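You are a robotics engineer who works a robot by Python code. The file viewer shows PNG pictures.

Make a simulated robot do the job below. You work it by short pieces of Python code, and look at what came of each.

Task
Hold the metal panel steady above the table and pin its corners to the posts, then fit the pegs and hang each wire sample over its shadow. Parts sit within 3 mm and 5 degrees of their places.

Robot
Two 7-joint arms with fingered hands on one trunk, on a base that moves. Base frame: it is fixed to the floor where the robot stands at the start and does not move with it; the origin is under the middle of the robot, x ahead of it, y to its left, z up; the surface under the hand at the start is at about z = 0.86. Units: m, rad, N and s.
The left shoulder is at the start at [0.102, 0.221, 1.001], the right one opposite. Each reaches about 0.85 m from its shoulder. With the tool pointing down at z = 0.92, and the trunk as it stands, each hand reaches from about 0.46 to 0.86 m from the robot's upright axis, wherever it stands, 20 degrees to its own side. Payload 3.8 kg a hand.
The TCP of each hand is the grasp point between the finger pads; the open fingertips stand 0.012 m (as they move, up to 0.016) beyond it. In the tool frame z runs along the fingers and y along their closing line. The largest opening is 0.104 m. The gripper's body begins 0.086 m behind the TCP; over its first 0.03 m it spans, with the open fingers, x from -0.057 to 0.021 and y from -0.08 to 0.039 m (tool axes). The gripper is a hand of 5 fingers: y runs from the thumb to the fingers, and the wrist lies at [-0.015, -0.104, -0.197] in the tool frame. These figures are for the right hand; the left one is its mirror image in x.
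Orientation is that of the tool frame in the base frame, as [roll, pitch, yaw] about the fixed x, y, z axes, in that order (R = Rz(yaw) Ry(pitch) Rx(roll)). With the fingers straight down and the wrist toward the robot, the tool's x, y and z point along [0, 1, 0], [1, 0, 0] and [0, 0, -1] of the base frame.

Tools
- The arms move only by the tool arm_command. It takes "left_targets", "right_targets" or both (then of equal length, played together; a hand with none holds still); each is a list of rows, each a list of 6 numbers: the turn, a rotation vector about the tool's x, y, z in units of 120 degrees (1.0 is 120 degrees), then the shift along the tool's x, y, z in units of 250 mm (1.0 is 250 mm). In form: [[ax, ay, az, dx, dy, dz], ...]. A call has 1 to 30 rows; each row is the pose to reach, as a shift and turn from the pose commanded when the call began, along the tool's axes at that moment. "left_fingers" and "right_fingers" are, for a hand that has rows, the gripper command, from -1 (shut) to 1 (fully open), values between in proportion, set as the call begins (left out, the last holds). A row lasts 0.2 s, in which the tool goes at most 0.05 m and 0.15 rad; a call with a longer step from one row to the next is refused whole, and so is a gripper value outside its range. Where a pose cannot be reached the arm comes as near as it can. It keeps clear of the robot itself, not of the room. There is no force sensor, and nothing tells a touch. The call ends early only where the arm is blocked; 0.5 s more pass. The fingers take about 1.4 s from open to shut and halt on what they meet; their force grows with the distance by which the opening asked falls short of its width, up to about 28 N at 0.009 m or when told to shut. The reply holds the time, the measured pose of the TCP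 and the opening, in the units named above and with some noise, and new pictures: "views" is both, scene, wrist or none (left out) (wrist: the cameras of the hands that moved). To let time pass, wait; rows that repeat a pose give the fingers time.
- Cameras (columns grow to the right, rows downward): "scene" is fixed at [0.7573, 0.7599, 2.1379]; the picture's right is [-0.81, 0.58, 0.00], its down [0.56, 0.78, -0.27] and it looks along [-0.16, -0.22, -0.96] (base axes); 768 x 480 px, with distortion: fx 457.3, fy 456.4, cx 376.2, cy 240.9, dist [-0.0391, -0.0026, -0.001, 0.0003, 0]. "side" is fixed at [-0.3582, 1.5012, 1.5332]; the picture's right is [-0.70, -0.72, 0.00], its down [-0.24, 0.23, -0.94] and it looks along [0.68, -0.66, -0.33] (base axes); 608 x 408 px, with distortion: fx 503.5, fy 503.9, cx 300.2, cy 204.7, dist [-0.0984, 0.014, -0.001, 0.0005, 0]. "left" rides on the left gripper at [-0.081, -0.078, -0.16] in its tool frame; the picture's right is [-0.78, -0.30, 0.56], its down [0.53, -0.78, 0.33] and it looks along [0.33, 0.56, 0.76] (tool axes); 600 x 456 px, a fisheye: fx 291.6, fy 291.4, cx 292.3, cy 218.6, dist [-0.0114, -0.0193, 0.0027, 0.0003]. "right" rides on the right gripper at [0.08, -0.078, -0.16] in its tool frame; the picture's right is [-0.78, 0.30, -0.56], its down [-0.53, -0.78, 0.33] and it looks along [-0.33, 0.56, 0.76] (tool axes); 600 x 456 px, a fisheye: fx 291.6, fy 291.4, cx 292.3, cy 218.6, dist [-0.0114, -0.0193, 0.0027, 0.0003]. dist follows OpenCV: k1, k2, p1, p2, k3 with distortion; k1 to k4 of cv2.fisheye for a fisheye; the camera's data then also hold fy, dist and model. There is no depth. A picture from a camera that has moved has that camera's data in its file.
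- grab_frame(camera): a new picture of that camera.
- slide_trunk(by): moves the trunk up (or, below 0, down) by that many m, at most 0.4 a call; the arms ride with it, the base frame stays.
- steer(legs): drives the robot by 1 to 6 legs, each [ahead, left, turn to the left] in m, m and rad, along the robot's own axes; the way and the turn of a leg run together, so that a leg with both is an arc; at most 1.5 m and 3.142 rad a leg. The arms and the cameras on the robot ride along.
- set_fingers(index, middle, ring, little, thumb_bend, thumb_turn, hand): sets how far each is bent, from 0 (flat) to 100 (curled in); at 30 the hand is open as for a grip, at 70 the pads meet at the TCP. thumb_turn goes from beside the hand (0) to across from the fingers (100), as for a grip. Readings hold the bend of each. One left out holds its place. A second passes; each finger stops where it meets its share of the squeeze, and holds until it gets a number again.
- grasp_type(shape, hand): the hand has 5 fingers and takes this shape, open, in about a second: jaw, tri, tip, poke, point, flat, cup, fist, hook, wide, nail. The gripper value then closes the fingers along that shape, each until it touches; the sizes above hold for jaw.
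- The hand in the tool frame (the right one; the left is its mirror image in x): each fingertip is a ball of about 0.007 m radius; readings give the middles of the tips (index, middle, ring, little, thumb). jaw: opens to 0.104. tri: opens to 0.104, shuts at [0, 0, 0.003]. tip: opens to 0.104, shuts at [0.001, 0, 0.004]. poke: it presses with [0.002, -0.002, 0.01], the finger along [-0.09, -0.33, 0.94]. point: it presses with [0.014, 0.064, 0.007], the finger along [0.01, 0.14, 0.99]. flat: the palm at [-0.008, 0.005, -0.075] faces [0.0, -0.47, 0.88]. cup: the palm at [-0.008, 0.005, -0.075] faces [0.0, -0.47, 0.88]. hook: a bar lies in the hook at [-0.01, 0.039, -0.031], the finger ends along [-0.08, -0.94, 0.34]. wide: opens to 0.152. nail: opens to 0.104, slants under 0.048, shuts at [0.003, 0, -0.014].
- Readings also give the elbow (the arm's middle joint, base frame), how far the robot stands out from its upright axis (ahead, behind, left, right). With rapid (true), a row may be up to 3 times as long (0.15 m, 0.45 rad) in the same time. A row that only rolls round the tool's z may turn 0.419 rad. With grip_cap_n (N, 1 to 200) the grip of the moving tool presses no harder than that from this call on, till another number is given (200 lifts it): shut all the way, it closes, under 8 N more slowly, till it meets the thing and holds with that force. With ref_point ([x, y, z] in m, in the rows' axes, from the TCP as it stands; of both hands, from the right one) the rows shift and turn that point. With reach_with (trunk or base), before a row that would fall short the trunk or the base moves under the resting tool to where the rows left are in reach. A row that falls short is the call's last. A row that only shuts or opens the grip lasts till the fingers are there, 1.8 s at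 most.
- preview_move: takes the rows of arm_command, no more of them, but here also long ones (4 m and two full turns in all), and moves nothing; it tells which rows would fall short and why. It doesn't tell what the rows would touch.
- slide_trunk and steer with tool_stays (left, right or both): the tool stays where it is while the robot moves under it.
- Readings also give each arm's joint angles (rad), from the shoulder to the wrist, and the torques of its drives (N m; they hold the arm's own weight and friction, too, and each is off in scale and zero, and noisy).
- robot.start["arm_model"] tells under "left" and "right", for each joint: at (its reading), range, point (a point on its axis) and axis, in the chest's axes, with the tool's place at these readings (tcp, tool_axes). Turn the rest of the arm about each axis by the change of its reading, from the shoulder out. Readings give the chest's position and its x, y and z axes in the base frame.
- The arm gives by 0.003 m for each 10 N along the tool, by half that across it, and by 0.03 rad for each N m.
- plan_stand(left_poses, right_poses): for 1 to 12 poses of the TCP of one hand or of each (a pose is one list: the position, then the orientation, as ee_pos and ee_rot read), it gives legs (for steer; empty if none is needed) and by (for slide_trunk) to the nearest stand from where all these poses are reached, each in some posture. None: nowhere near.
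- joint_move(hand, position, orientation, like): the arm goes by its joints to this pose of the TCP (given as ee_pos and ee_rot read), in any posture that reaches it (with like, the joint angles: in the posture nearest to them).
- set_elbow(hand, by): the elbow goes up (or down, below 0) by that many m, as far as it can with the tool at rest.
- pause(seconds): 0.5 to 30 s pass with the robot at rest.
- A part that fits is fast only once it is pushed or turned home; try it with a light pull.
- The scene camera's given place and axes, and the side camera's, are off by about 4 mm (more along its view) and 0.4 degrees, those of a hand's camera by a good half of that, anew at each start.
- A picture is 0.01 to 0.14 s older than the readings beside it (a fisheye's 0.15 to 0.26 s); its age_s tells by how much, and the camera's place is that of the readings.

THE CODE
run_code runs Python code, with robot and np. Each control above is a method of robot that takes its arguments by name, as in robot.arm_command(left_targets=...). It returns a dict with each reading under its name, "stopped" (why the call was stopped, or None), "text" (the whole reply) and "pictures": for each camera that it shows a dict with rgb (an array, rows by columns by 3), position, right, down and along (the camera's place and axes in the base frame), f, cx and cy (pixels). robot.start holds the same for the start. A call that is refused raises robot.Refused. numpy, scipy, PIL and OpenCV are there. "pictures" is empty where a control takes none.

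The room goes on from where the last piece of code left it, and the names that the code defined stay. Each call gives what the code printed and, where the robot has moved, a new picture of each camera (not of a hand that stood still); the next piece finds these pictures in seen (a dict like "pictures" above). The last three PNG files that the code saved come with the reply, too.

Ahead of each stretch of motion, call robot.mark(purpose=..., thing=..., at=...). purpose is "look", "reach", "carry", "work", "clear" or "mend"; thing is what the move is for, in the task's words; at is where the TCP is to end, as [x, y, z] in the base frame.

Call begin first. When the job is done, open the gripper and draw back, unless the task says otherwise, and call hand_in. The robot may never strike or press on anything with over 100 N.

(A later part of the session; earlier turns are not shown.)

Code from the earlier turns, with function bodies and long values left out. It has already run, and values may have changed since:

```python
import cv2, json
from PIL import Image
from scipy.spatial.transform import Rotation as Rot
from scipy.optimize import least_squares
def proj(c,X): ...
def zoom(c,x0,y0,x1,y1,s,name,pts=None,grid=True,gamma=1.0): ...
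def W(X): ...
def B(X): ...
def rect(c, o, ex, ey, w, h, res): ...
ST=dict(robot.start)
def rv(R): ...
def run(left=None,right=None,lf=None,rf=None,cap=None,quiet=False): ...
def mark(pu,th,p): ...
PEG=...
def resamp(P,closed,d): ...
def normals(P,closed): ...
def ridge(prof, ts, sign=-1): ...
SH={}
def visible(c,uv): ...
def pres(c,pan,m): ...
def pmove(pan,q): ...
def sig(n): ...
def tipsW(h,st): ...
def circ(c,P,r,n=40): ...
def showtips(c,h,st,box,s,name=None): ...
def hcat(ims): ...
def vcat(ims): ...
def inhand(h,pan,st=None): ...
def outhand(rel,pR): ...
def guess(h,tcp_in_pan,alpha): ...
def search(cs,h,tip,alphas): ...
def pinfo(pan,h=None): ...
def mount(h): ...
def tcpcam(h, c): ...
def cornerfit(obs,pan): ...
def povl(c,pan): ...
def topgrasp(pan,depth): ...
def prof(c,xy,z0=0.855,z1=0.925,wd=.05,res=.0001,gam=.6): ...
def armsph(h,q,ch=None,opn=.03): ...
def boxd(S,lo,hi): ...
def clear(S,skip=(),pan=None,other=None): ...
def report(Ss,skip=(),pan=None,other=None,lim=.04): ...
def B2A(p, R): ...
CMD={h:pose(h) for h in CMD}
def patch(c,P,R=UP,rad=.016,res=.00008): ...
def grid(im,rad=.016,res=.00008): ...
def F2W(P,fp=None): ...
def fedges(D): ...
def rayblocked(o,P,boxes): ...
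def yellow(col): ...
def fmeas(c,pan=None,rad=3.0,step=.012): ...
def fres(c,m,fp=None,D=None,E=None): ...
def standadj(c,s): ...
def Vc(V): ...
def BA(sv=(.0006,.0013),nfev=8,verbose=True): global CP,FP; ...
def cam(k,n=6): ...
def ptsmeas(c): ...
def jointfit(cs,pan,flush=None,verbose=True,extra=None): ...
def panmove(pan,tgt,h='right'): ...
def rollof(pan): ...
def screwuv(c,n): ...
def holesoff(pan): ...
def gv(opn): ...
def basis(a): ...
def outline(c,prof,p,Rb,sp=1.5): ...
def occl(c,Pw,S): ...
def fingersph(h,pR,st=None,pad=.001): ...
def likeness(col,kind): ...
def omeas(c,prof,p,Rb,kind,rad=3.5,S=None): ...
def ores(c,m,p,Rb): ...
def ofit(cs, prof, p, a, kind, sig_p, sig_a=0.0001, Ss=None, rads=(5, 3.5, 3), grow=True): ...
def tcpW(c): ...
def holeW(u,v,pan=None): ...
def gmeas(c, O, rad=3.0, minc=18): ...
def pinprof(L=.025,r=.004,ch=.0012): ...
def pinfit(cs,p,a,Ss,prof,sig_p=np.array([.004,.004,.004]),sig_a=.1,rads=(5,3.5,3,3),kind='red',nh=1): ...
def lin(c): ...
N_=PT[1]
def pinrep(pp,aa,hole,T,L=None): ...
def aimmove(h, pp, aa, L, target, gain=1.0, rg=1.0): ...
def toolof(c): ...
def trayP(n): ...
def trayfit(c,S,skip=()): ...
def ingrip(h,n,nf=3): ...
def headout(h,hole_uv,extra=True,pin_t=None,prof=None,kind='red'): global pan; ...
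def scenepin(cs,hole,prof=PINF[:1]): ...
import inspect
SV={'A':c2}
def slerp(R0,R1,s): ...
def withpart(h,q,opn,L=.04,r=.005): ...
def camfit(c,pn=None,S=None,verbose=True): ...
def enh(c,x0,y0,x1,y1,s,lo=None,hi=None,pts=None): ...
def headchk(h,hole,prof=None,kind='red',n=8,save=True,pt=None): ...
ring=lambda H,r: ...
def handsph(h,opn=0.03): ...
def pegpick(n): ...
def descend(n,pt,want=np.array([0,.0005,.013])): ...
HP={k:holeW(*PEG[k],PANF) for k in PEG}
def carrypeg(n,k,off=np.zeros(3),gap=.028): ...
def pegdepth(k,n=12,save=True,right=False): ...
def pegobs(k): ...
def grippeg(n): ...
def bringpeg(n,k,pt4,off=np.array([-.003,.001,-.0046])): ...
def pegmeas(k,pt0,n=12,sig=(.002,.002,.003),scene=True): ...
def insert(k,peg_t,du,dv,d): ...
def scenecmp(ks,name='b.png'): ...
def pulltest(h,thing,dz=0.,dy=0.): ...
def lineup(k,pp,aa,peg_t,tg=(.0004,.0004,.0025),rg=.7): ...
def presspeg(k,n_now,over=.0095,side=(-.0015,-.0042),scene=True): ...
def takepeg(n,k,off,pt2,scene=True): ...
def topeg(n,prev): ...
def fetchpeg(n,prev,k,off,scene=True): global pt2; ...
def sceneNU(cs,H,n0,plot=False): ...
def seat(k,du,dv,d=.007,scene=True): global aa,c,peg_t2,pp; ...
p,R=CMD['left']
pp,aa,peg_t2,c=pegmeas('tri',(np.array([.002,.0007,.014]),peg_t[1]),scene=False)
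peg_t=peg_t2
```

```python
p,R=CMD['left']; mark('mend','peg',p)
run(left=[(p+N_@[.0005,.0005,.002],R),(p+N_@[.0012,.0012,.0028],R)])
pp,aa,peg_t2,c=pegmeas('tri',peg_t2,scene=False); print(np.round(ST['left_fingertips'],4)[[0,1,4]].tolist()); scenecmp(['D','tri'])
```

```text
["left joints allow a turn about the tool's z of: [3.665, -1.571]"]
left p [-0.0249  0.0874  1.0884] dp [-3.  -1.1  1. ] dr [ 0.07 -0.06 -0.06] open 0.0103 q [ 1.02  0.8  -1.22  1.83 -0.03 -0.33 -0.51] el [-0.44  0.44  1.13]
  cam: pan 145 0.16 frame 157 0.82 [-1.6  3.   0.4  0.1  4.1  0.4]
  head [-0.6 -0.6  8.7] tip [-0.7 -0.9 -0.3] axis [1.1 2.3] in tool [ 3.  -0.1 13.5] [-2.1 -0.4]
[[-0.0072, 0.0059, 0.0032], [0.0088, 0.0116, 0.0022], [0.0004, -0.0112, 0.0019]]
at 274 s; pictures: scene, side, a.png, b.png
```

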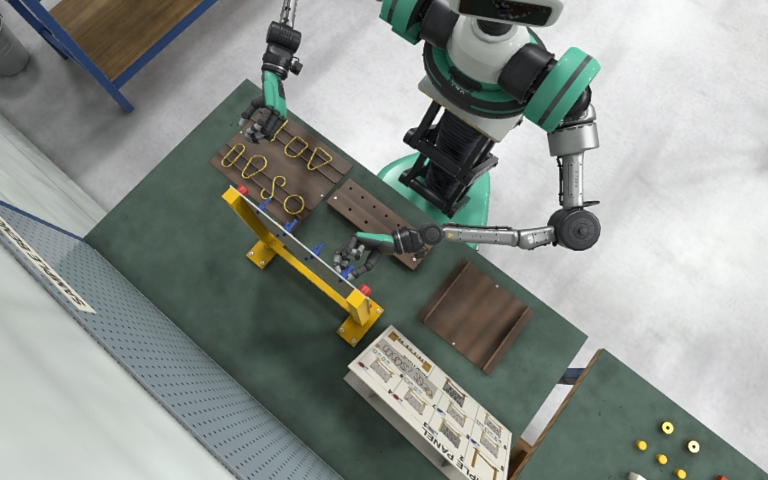

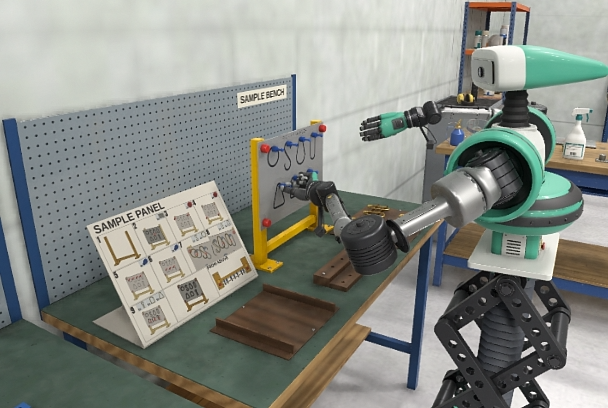

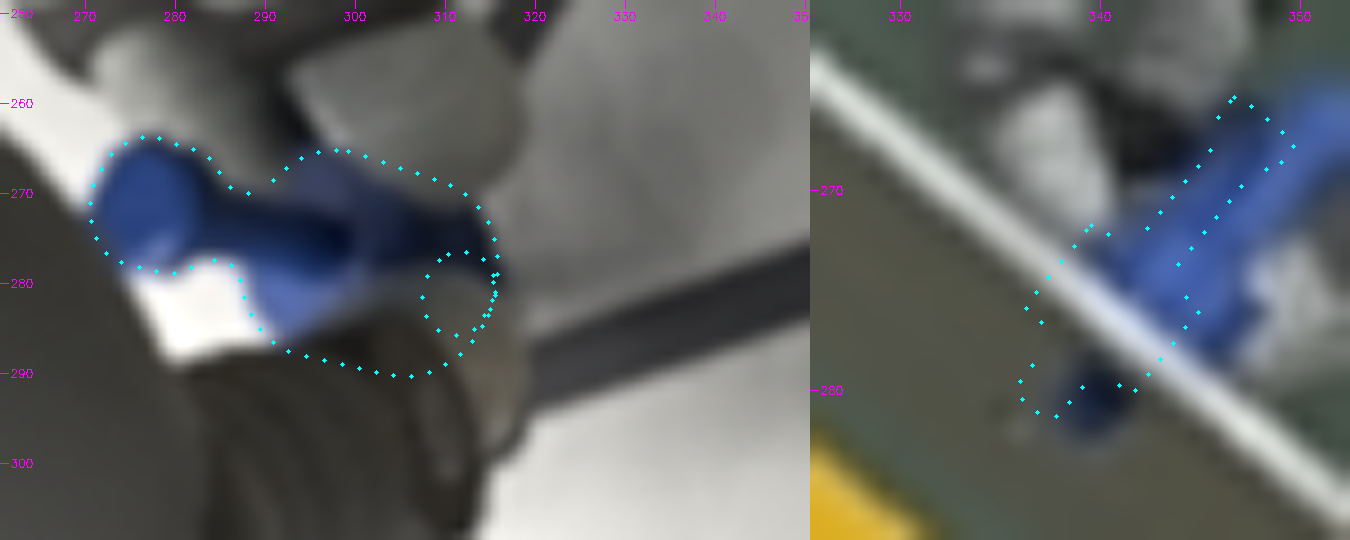

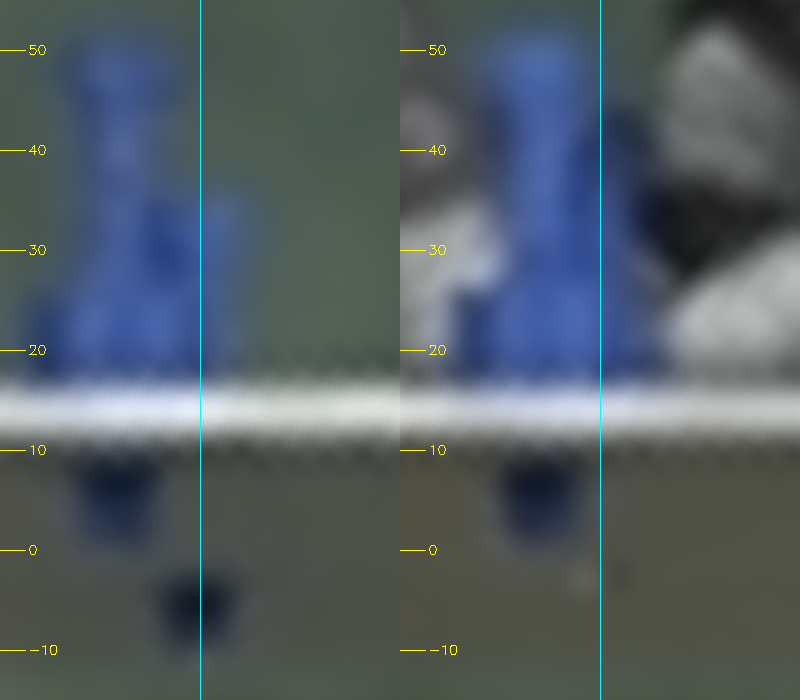

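```python
p,R=CMD['left']
run(left=[(p+N_@[.0006,.0008,.0012],R)])
pp,aa,peg_t2,c=pegmeas('tri',peg_t2,scene=False); print(np.round(ST['left_fingertips'],4)[[0,1,4]].tolist()); scenecmp(['D','tri'])
```

```text
["left joints allow a turn about the tool's z of: [3.665, -1.571]"]
left p [-0.0241  0.0881  1.0888] dp [-0.9  0.2  0.6] dr [ 0.01 -0.09 -0.06] open 0.0102 q [ 1.03  0.8  -1.22  1.83 -0.03 -0.33 -0.51] el [-0.44  0.44  1.13]
  cam: pan 145 0.16 frame 156 0.90 [-2.3  1.6 -0.7 -0.6  6.3  0.3]
  head [0.1 0.9 7.4] tip [-0.2  1.  -1.6] axis [ 2.1 -0.4] in tool [ 3.4 -0.3 13.6] [ 0.4 -1.8]
[[-0.0072, 0.0059, 0.0032], [0.0088, 0.0116, 0.0022], [0.0004, -0.0112, 0.0019]]
at 275 s; pictures: scene, side, a.png, b.png
```

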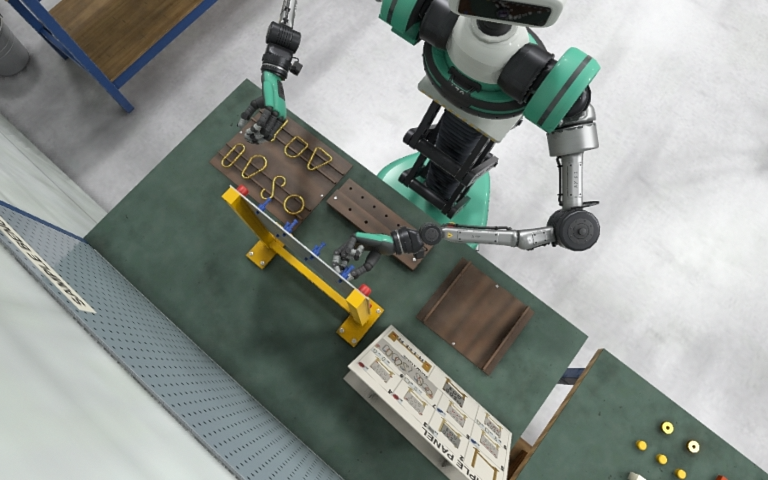

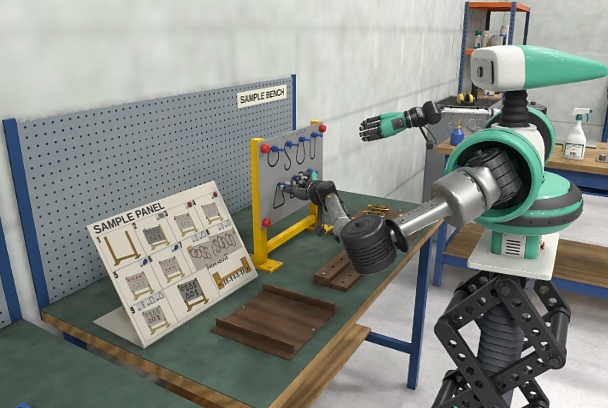

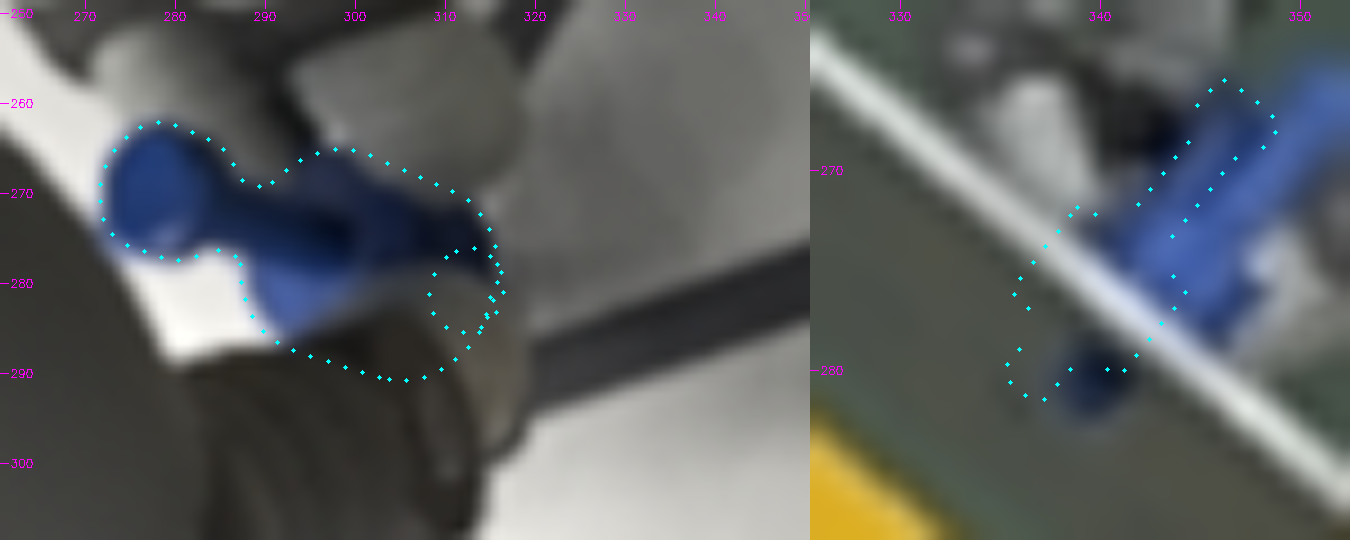

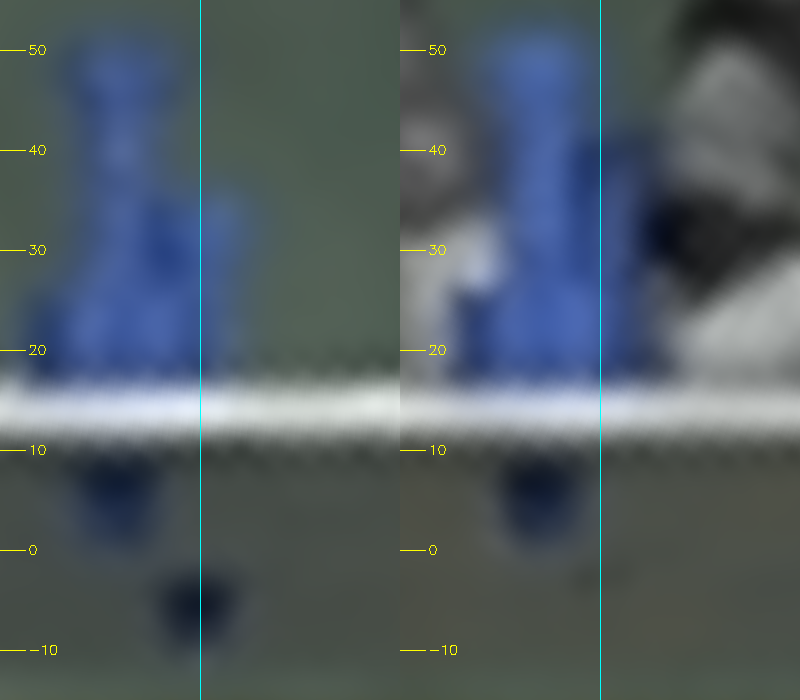

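```python
p,R=CMD['left']; d=.0074+.0095-.001
mark('work','peg: press home',HP['tri']+N_[:,2]*.012)
run(left=[(p+N_@[-.003*s**1.5,-.004*s**1.5,-d*s],R) for s in (.25,.5,.7,.87,1)],lf=-1,cap=15)
pp,aa,peg_t2,c=pegmeas('tri',peg_t2,scene=False); print(np.round(ST['left_fingertips'],4)[[0,1,4]].tolist()); scenecmp(['D','tri'])
```

```text
["left joints allow a turn about the tool's z of: [3.665, -1.571]"]
left p [-0.0134  0.0877  1.0868] dp [-6.1 -3.1  2.6] dr [-0.04 -0.29 -0.48] open 0.0095 q [ 1.04  0.78 -1.22  1.78 -0.02 -0.29 -0.52] el [-0.43  0.44  1.13]
  cam: pan 143 0.16 frame 149 0.84 [-3.5  0.6 -1.6 -0.4  4.8  0.5]
  head [ 0.4  1.  -0.4] tip [ 0.   0.9 -9.4] axis [2.5 0.4] in tool [ 4.1  1.1 13.6] [-0.8 -2.3]
[[-0.0083, 0.0054, 0.0029], [0.0103, 0.0101, 0.0029], [-0.0009, -0.0114, 0.0018]]
at 276 s; pictures: scene, left, side, a.png, b.png
```

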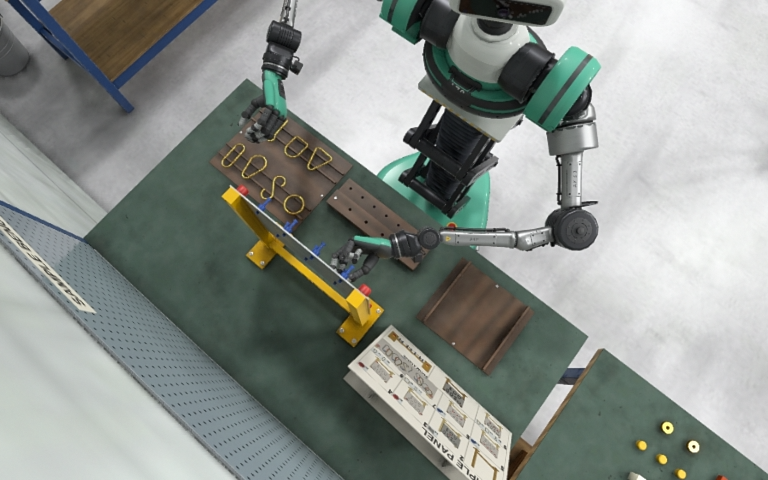

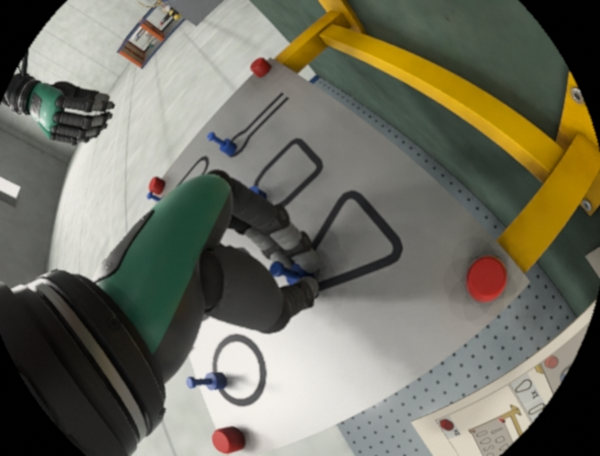

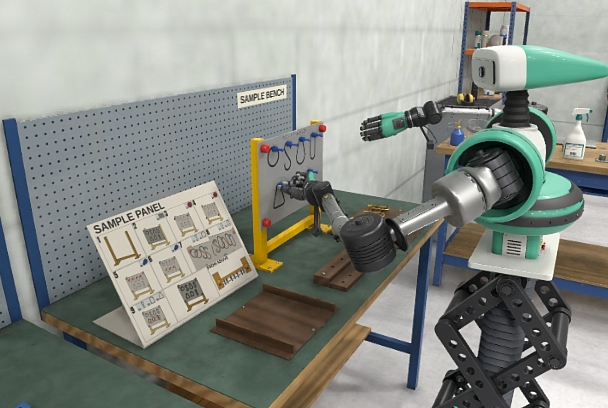

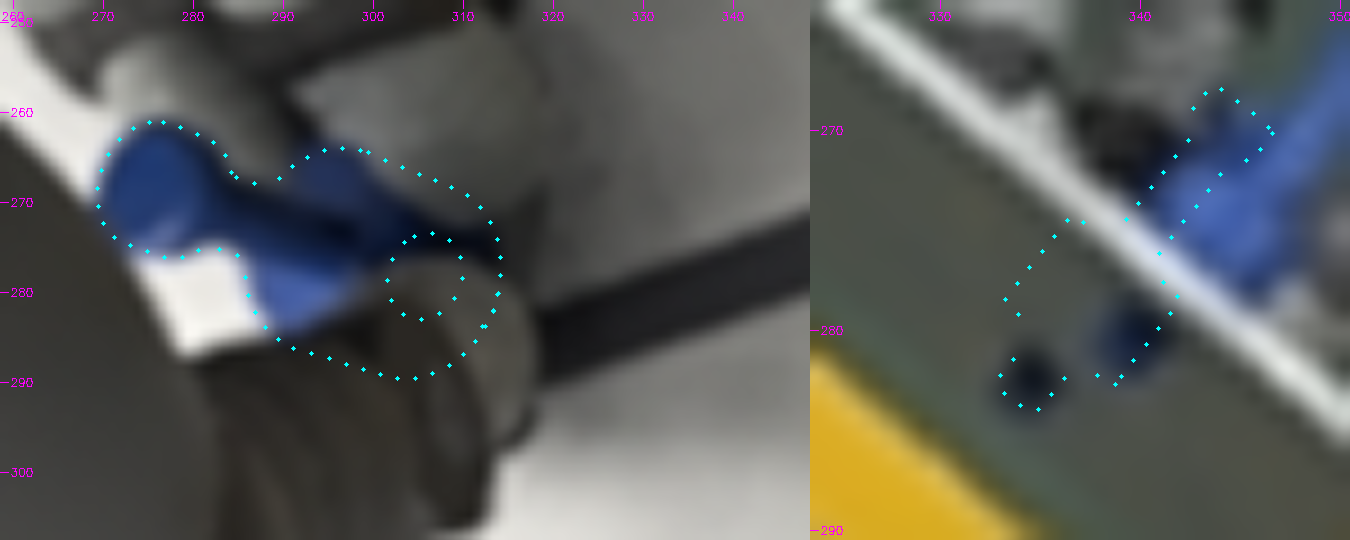

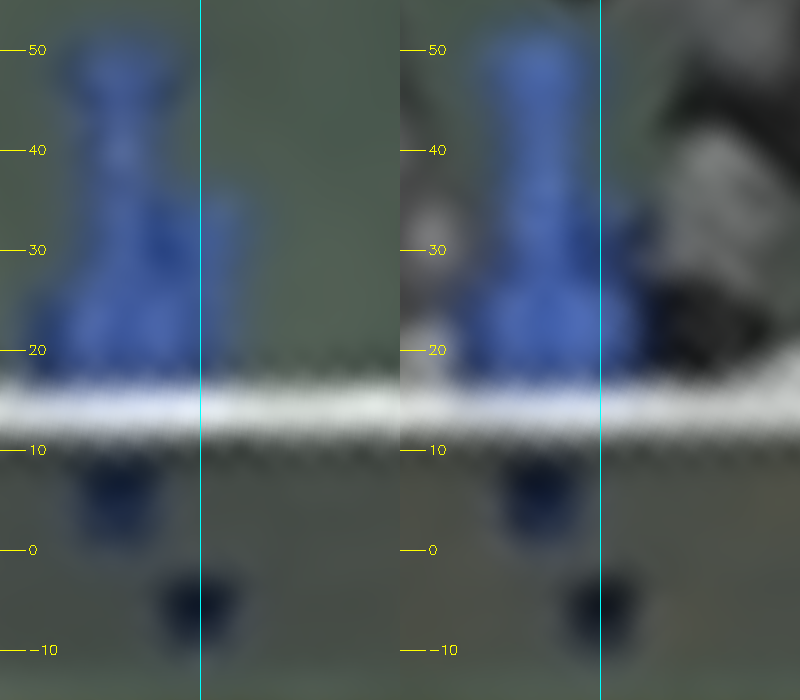

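```python
pulltest('left','peg',.002,-.003); pp,aa,peg_t2,c=pegmeas('tri',peg_t2,scene=False); scenecmp(['D','tri'])
ims=[]
for k in ('C','D','A','R1','S1','L1'):
    im=rect(SV[k],[-.05,-.135,.879],[0,-1,0],[-1,0,0],.37,.28,.0006); cv2.putText(im,k,(5,20),0,.7,(0,255,255),2); ims.append(im)
Image.fromarray(vcat([hcat(ims[:3]),hcat(ims[3:])])).save('c.png')
```

```text
["left joints allow a turn about the tool's z of: [3.665, -1.571]"]
left p [-0.0178  0.0886  1.0881] dp [1.6 0.7 0.9] dr [0.13 0.02 0.06] open 0.0082 q [ 1.04  0.8  -1.22  1.81 -0.02 -0.32 -0.51] el [-0.43  0.44  1.13]
  cam: pan 144 0.17 frame 149 0.98 [-3.1  0.9 -0.2 -0.8  7.   0. ]
  head [-1.3 -0.   0.9] tip [-1.5  0.1 -8.1] axis [ 0.9 -1. ] in tool [ 2.4 -1.  13.6] [ 1.2 -0.7]
at 277 s; pictures: scene, right, left, side, a.png, b.png, c.png
```

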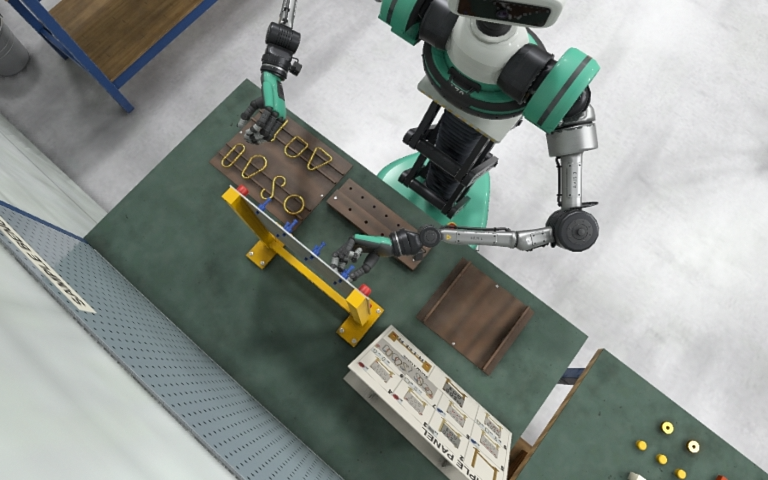

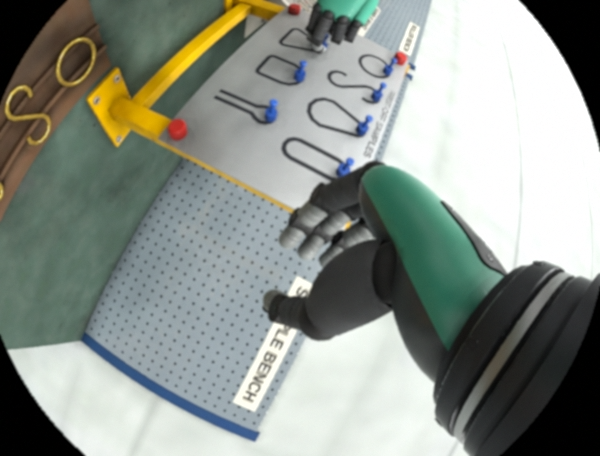

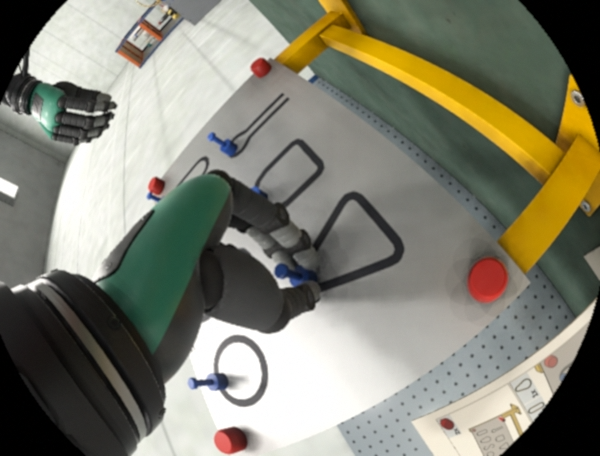

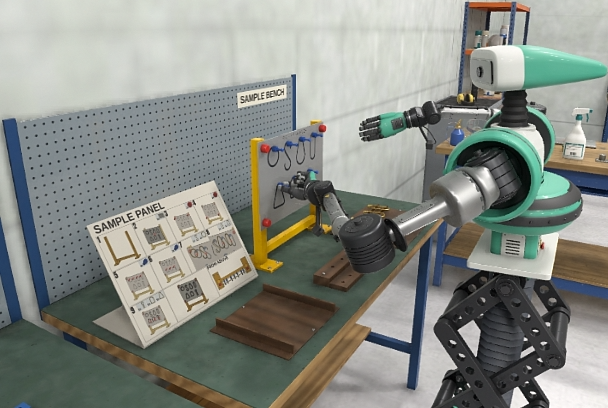

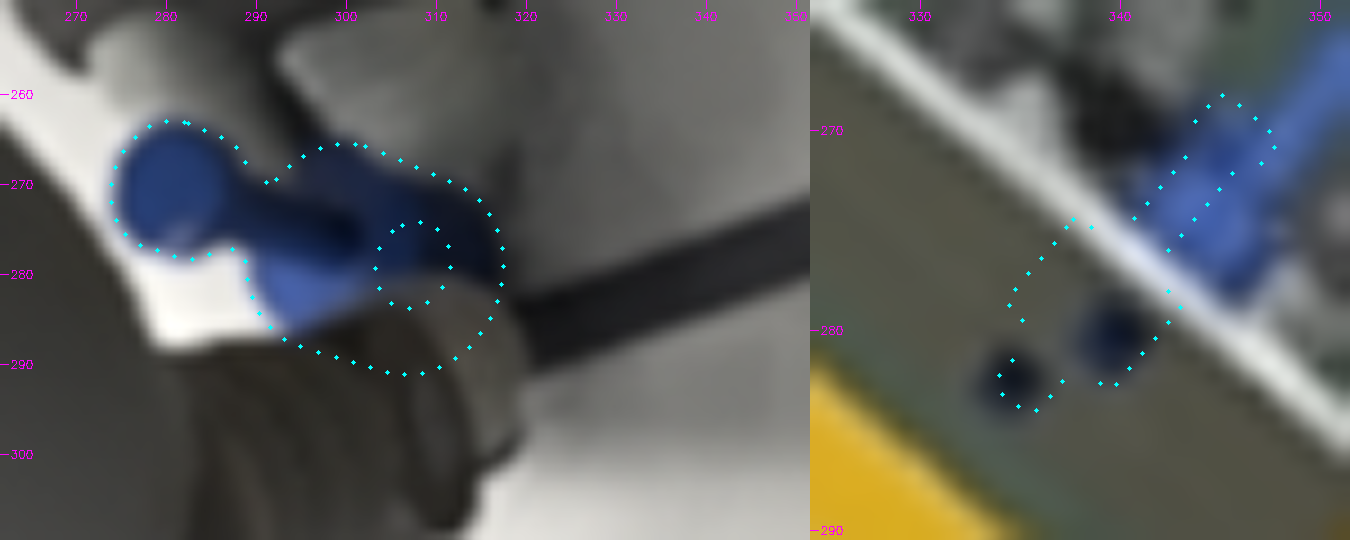

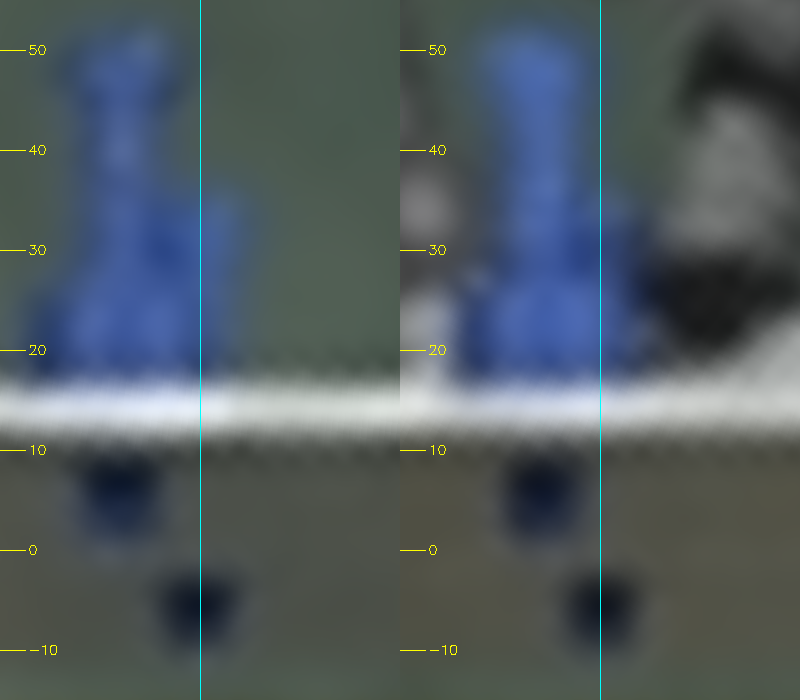

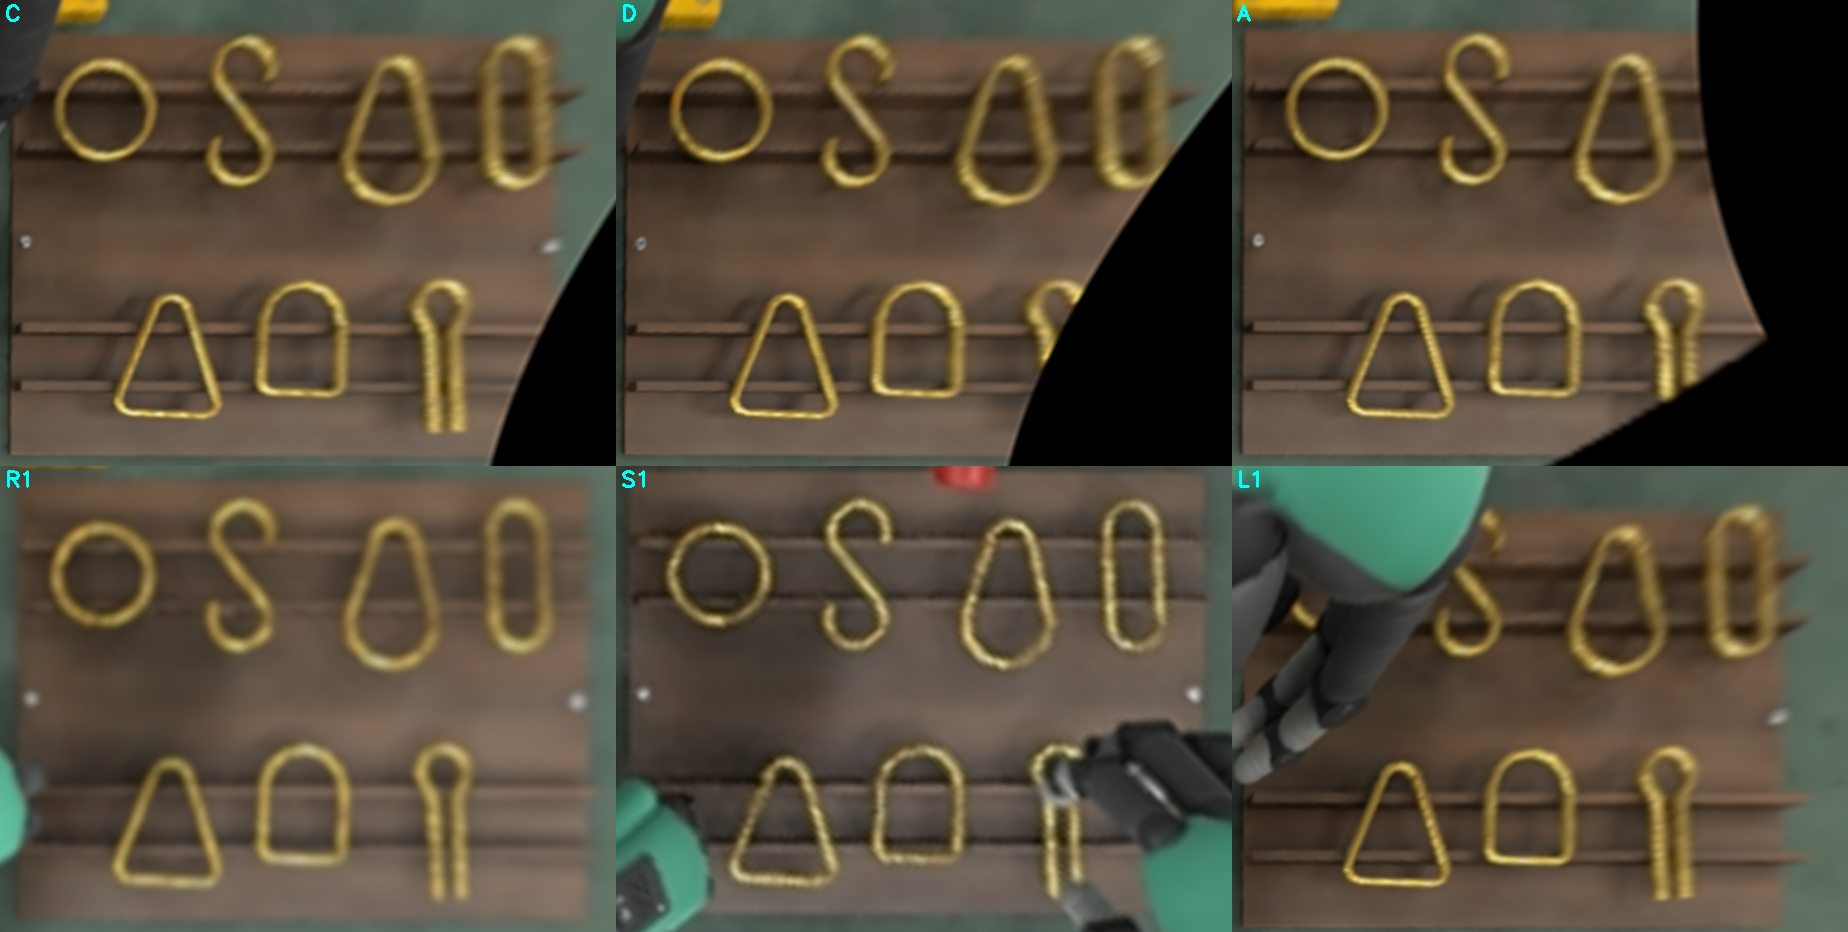

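```python
pegobs('tri')
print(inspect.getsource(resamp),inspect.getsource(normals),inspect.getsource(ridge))
SM={}
for k in SH:
    P,cl=SH[k]; P=np.array(P)-np.array(PEG[k]); SM[k]=(resamp(P,.003,cl) if 'closed' in str(inspect.signature(resamp)) else P,cl)
    print(k,len(P),cl,np.round(P.min(0)*1e3,1),np.round(P.max(0)*1e3,1),'mean',np.round(P.mean(0)*1e3,1))
im=np.full((520,1700,3),255,np.uint8)
for i,k in enumerate(SH):
    P=np.array(SH[k][0])-np.array(PEG[k]); o=np.array([130+i*240,70])
    for p_ in P: cv2.circle(im,tuple((o+p_*[4000,-4000]).astype(int)),2,(0,0,0),-1)
    cv2.circle(im,tuple(o),11,(0,0,255),1)
Image.fromarray(im).save('a.png')
```

```text
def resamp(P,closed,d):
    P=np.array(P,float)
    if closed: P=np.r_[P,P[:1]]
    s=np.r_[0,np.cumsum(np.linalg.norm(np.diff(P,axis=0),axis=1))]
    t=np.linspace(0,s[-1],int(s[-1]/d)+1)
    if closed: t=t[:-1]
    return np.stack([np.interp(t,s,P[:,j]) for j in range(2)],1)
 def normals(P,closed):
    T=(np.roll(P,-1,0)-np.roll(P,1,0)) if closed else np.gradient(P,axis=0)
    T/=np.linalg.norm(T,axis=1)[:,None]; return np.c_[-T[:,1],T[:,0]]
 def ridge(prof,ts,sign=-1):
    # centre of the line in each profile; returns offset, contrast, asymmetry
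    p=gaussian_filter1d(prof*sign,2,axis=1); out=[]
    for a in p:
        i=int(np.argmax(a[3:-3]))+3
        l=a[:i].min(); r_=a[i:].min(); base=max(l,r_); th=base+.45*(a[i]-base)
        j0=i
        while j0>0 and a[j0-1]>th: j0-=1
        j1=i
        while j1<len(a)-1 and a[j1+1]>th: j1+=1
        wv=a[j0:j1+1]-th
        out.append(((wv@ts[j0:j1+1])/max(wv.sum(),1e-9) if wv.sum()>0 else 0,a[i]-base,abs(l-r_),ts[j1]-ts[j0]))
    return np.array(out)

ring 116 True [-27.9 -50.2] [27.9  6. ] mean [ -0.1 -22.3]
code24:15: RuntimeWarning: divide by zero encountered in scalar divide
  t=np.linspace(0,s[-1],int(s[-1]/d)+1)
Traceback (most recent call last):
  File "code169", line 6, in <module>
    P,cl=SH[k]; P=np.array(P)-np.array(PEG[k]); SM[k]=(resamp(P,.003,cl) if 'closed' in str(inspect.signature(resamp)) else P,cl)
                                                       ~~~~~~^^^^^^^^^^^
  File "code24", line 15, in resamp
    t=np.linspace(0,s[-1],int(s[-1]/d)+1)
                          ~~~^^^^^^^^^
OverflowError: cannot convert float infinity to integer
at 277 s; pictures: none, as the robot has not moved
```

```python
SM={}
im=np.full((440,1700,3),255,np.uint8)
for i,k in enumerate(SH):
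    P,cl=SH[k]; P=np.array(P)-np.array(PEG[k]); Q=resamp(P,cl,.002); SM[k]=(Q,cl,normals(Q,cl))
    print(k,len(P),cl,np.round(P.min(0)*1e3,1),np.round(P.max(0)*1e3,1),'mean',np.round(Q.mean(0)*1e3,1))
    o=np.array([130+i*240,70])
    for p_ in P: cv2.circle(im,tuple((o+p_*[4000,-4000]).astype(int)),2,(0,0,0),-1)
    cv2.circle(im,tuple(o),11,(0,0,255),1)
Image.fromarray(im).save('a.png')
RLIE=np.array([[0,-1,0],[1,0,0],[0,0,1.]]).T   # u,v,n of a lying sample
def yellow(col): return np.clip(.5*(col[...,0]+col[...,1])-col[...,2],0,None)*np.clip((col[...,1]/(col[...,0]+1)-.6)*6,0,1)
def spts(k,T): Q=SM[k][0]; return T[0]+np.c_[Q,0*Q[:,0]]@T[1].T
def smeas(c,k,T,rad=7,S=None,minc=14):
    Q,cl,Nn=SM[k]; Pw=spts(k,T); uv=proj(c,B(Pw)); Tn=(np.roll(uv,-1,0)-np.roll(uv,1,0)) if cl else np.gradient(uv,axis=0)
    L=np.linalg.norm(Tn,axis=1); Tn=Tn/L[:,None]; nn=np.c_[-Tn[:,1],Tn[:,0]]
    ts=np.linspace(-rad,rad,57); g=uv[:,None]+ts[None,:,None]*nn[:,None]
    img=(c['rgbf'] if 'rgbf' in c else c['rgb']).astype(np.float32)
    col=cv2.remap(img,g[...,0].astype(np.float32),g[...,1].astype(np.float32),cv2.INTER_CUBIC); y=yellow(col)/(col.sum(-1)/3+40)*140
    rr=ridge(y,ts,1)
    ok=visible(c,uv)&(rr[:,1]>minc)&(rr[:,2]<.6*rr[:,1])&(np.abs(rr[:,0])<rad*.65)&(L>.35*L.max())&~occl(c,Pw,S)
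    if not cl: ok[:2]=False; ok[-2:]=False
    return np.where(ok)[0],(uv+rr[:,:1]*nn)[ok],nn[ok],rr[ok,3]
def sres(c,k,T,m): return ((m[1]-proj(c,B(spts(k,T)[m[0]])))*m[2]).sum(1)
def smove(T,q,cen=np.array([0,-.035,0])):
    R=T[1]@Rot.from_rotvec(q[3:6]).as_matrix(); return T[0]+T[1]@(cen+q[:3])-R@cen,R
def sfit(cs,k,T,sig,Ss=None,rads=(9,7,6),verbose=True):
    Ss=Ss or [None]*len(cs); q=np.zeros(6); sig=np.array(sig,float)
    for rad in rads:
        Tq=smove(T,q); ms=[]
        for c,S in zip(cs,Ss):
            px=c['f']/np.linalg.norm(W(c['position'])-Tq[0])/1e3
            ms.append(smeas(c,k,Tq,max(rad*px,3.2 if rad<8 else 4.5),S))
        f=lambda q:np.concatenate([sres(c,k,smove(T,q),m)/.4 for c,m in zip(cs,ms) if len(m[0])]+[q/sig])
        q=least_squares(f,q,loss='soft_l1',x_scale=[1e-3]*3+[.02]*3).x
    Tq=smove(T,q)
    if verbose: print('  ',k,'n',[len(m[0]) for m in ms],'rms',[round(float(np.sqrt(np.mean(sres(c,k,Tq,m)**2))),2) if len(m[0]) else 0 for c,m in zip(cs,ms)])
    return Tq,ms
guess={'ring':(104,59),'S':(242,40),'pear':(398,59),'oval':(518,41),'tri':(172,298),'D':(305,286),'cot':(443,284)}
LIE={}
for k,(px,py) in guess.items():
    T0=(np.array([-.05-py*.0006-.006,-.135-px*.0006,.879]),RLIE)
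    T,ms=sfit([SV[n] for n in ('C','D','A','R1','S1','E')],k,T0,[.005,.005,.004,1e-3,1e-3,.1]); LIE[k]=T
    print('     ',np.round(T[0],4),'yaw %.1f'%np.degrees(rv(T[1]@RLIE.T)[2]))
```

```text
ring 116 True [-27.9 -50.2] [27.9  6. ] mean [ -0.  -22.3]
S 119 False [-16.8 -79.8] [16.6  5.8] mean [ -0.2 -37.1]
pear 143 True [-25.8 -79.2] [25.8  6. ] mean [ -0.  -39.2]
oval 136 True [-15.1 -80.5] [15.1  6. ] mean [ -0.  -37.5]
tri 141 True [-29.5 -65.4] [29.5  6. ] mean [ -0.  -36.5]
D 133 True [-24.1 -60.5] [24.1  6. ] mean [ -0.  -30.3]
cot 130 False [-13.7 -83. ] [13.7  5.6] mean [ -0.  -35.8]
   ring n [83, 82, 81, 19, 83, 87] rms [0.38, 0.49, 0.17, 0.53, 0.69, 1.23]
      [-0.0923 -0.1922  0.8766] yaw 17.7
   S n [66, 63, 75, 51, 85, 60] rms [0.29, 0.32, 0.46, 0.33, 0.46, 0.51]
      [-0.0783 -0.2821  0.8782] yaw -2.6
   pear n [89, 90, 85, 88, 107, 73] rms [0.33, 0.29, 0.46, 0.31, 0.6, 0.35]
      [-0.0901 -0.3717  0.878 ] yaw -2.1
   oval n [66, 43, 0, 84, 102, 3] rms [0.22, 0.35, 0, 0.2, 0.38, 0.28]
      [-0.0767 -0.4441  0.877 ] yaw 3.0
   tri n [106, 106, 106, 56, 98, 0] rms [0.29, 0.3, 0.31, 0.47, 0.59, 0]
      [-0.2327 -0.239   0.8769] yaw -2.4
   D n [99, 99, 94, 74, 96, 0] rms [0.34, 0.51, 0.39, 0.28, 0.42, 0]
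      [-0.225  -0.3177  0.8775] yaw -1.5
   cot n [31, 15, 27, 28, 20, 6] rms [0.39, 0.23, 0.38, 0.21, 0.41, 0.43]
      [-0.2252 -0.4006  0.8771] yaw 2.5
at 277 s; pictures: a.png
```

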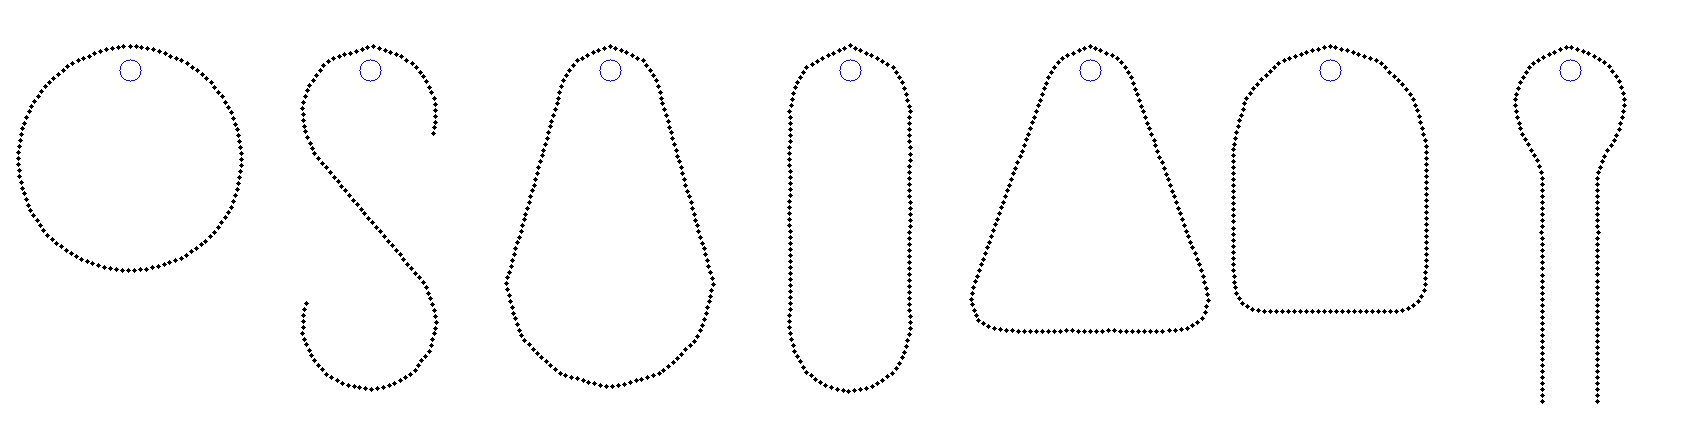

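```python
T=LIE['ring']; cen=T[0]+T[1]@[0,-.0221,0]; LIE['ring']=(cen-RLIE@[0,-.0221,0],RLIE); print(LIE['ring'][0])
SV['S2']=cam('scene',30)
ims=[]
for n in ('C','R1','S2'):
    im=np.ascontiguousarray(rect(SV[n],[-.05,-.135,.8773],[0,-1,0],[-1,0,0],.37,.28,.0004))
    for k in LIE:
        for p_ in spts(k,LIE[k])[::2]: cv2.circle(im,(int((-.135-p_[1])/.0004),int((-.05-p_[0])/.0004)),1,(255,0,255),-1)
    ims.append(im)
c=SV['BL']
z_=cv2.rotate(zoom(c,440,125,600,260,6,None,grid=False),cv2.ROTATE_180)
Image.fromarray(vcat([hcat(ims[:2]),hcat([ims[2],z_])])).save('a.png')
```

```text
[-0.091255   -0.19893446  0.87659129]
at 277 s; pictures: a.png
```

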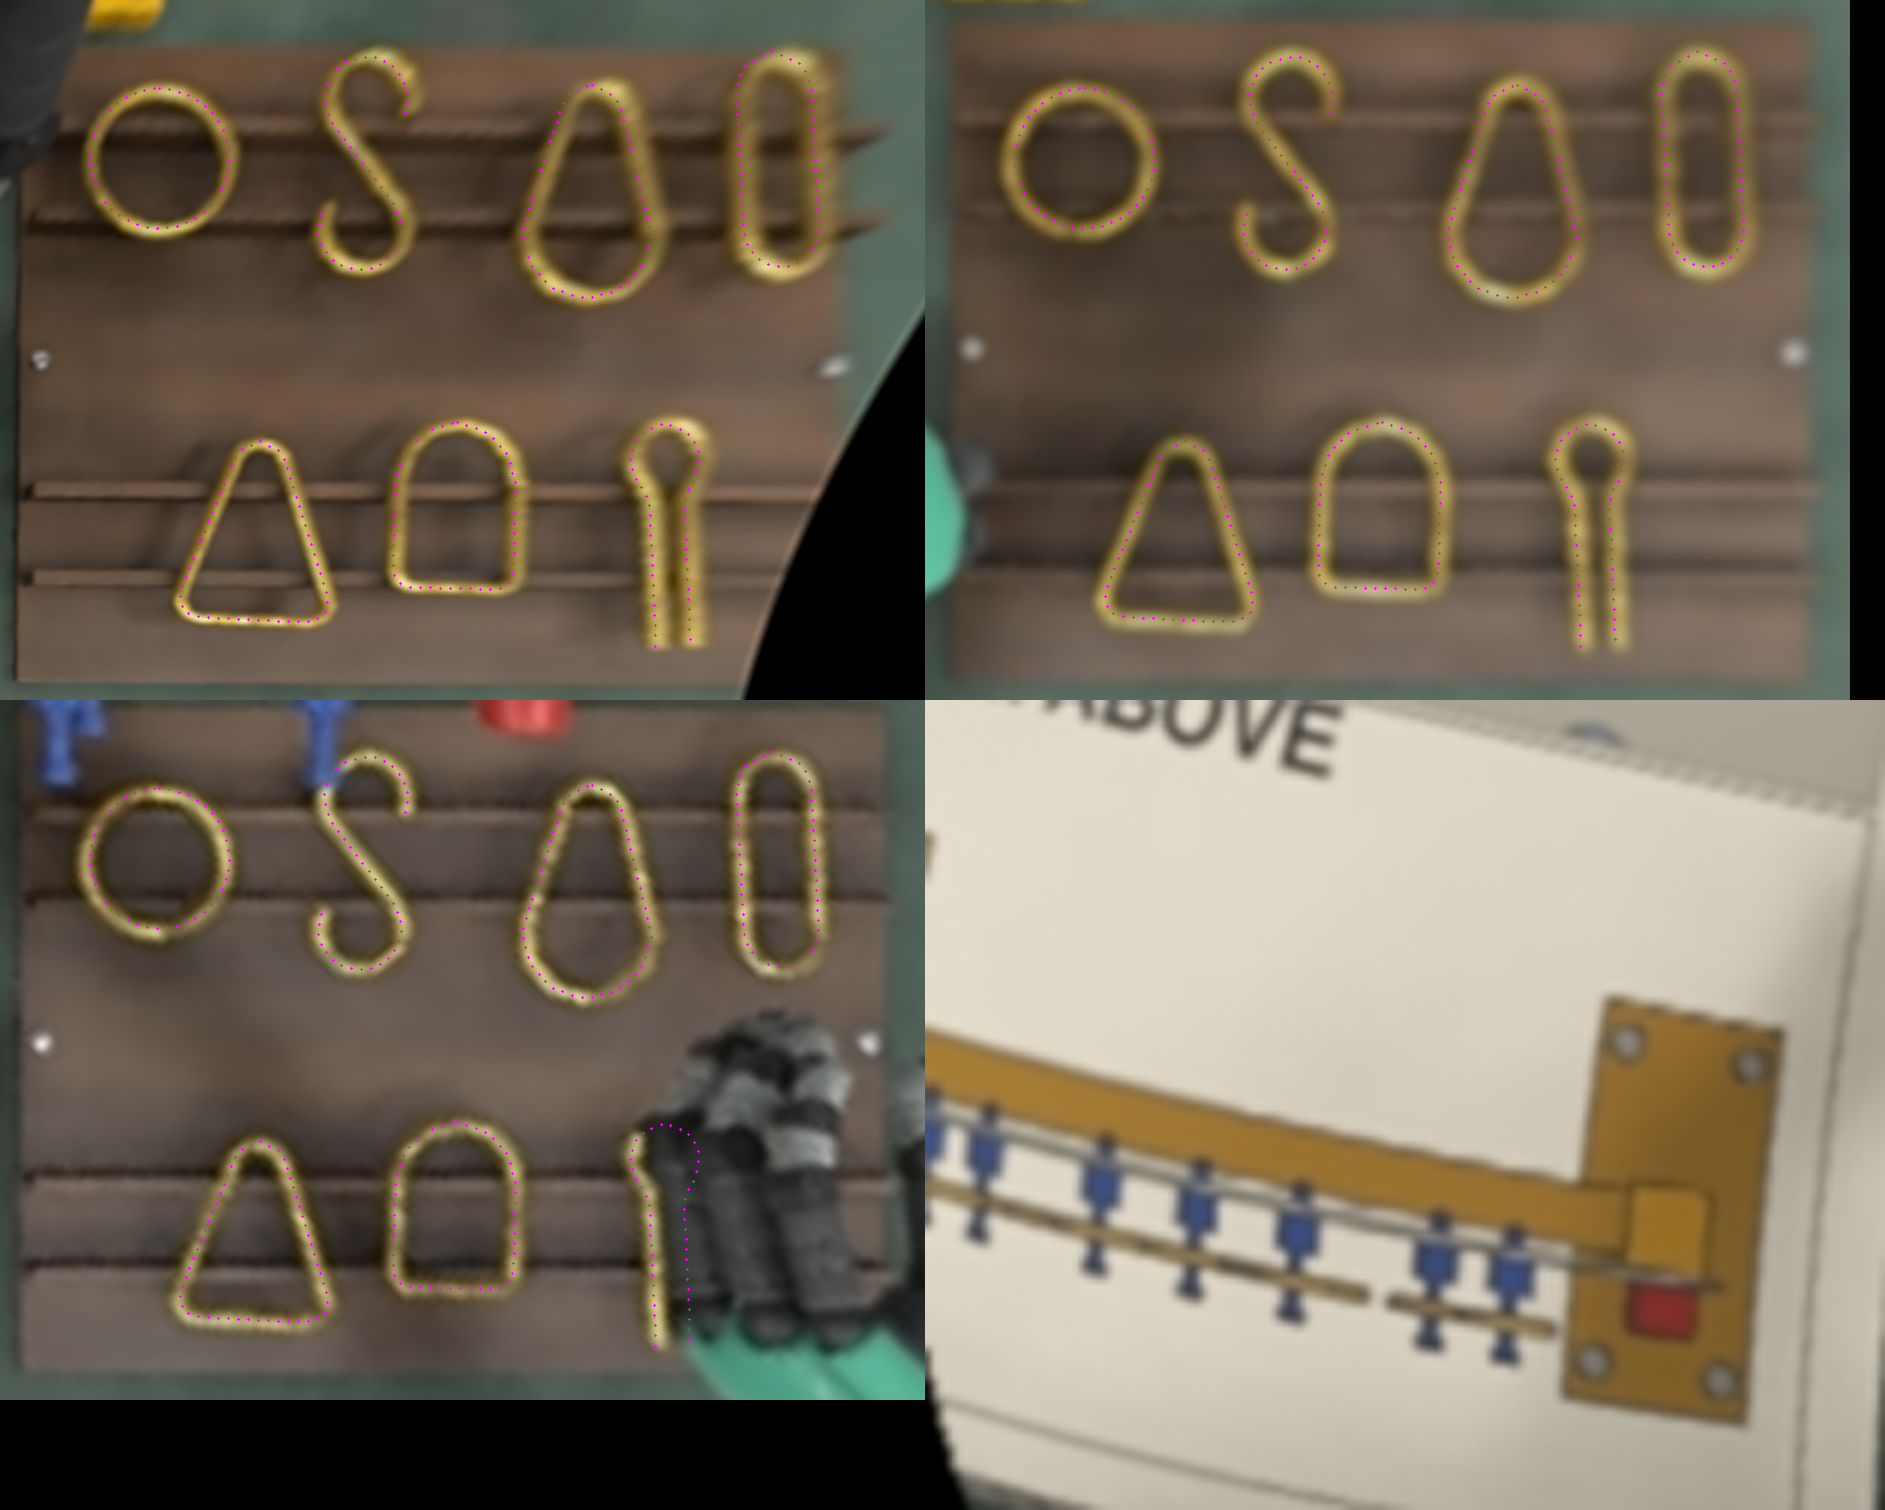

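```python
c=SV['BL']; img=c['rgbf'].astype(np.float32)
def z2p(X,Y): X=X-925; Y=Y-700; return np.array([440+(960-1-X+.5)/6-.5,125+(810-1-Y+.5)/6-.5])
ims=[]
for a,b in (((1302,1185),(1291,1322)),((1441,1213),(1430,1351)),((1515,1225),(1505,1364)),((1202,1160),(1189,1298))):
    a,b=z2p(*a),z2p(*b); d=(b-a)/43.5; n_=np.array([-d[1],d[0]])
    s=np.arange(-6,50,.1); t=np.arange(-14,14,.1)
    g=a+s[:,None,None]*d+t[None,:,None]*n_
    im=cv2.remap(img,g[...,0].astype(np.float32),g[...,1].astype(np.float32),cv2.INTER_CUBIC)
    im=np.ascontiguousarray(np.clip(im,0,255).astype(np.uint8))
    for x in range(0,50,5): cv2.line(im,(0,x*10+60),(20,x*10+60),(255,0,255),1); cv2.putText(im,str(x),(22,x*10+64),0,.45,(255,0,255),1)
    ims.append(im)
    side=im[:,200:240].astype(float).mean((1,2)); k=np.argmin(side[320:430])+320; w=np.clip(side[k-50:k+50].max()-side[k-50:k+50],0,None); w=np.clip(w-.4*w.max(),0,None)
    bl=np.clip(im[:,120:160,2].astype(float)-im[:,120:160,0]+15,0,None).mean(1)
    print('wire at %.1f'%((w@s[k-50:k+50])/w.sum()))
Image.fromarray(hcat(ims)).save('a.png')
```

```text
wire at 29.1
wire at 29.3
wire at 29.4
wire at 29.3
at 277 s; pictures: a.png
```

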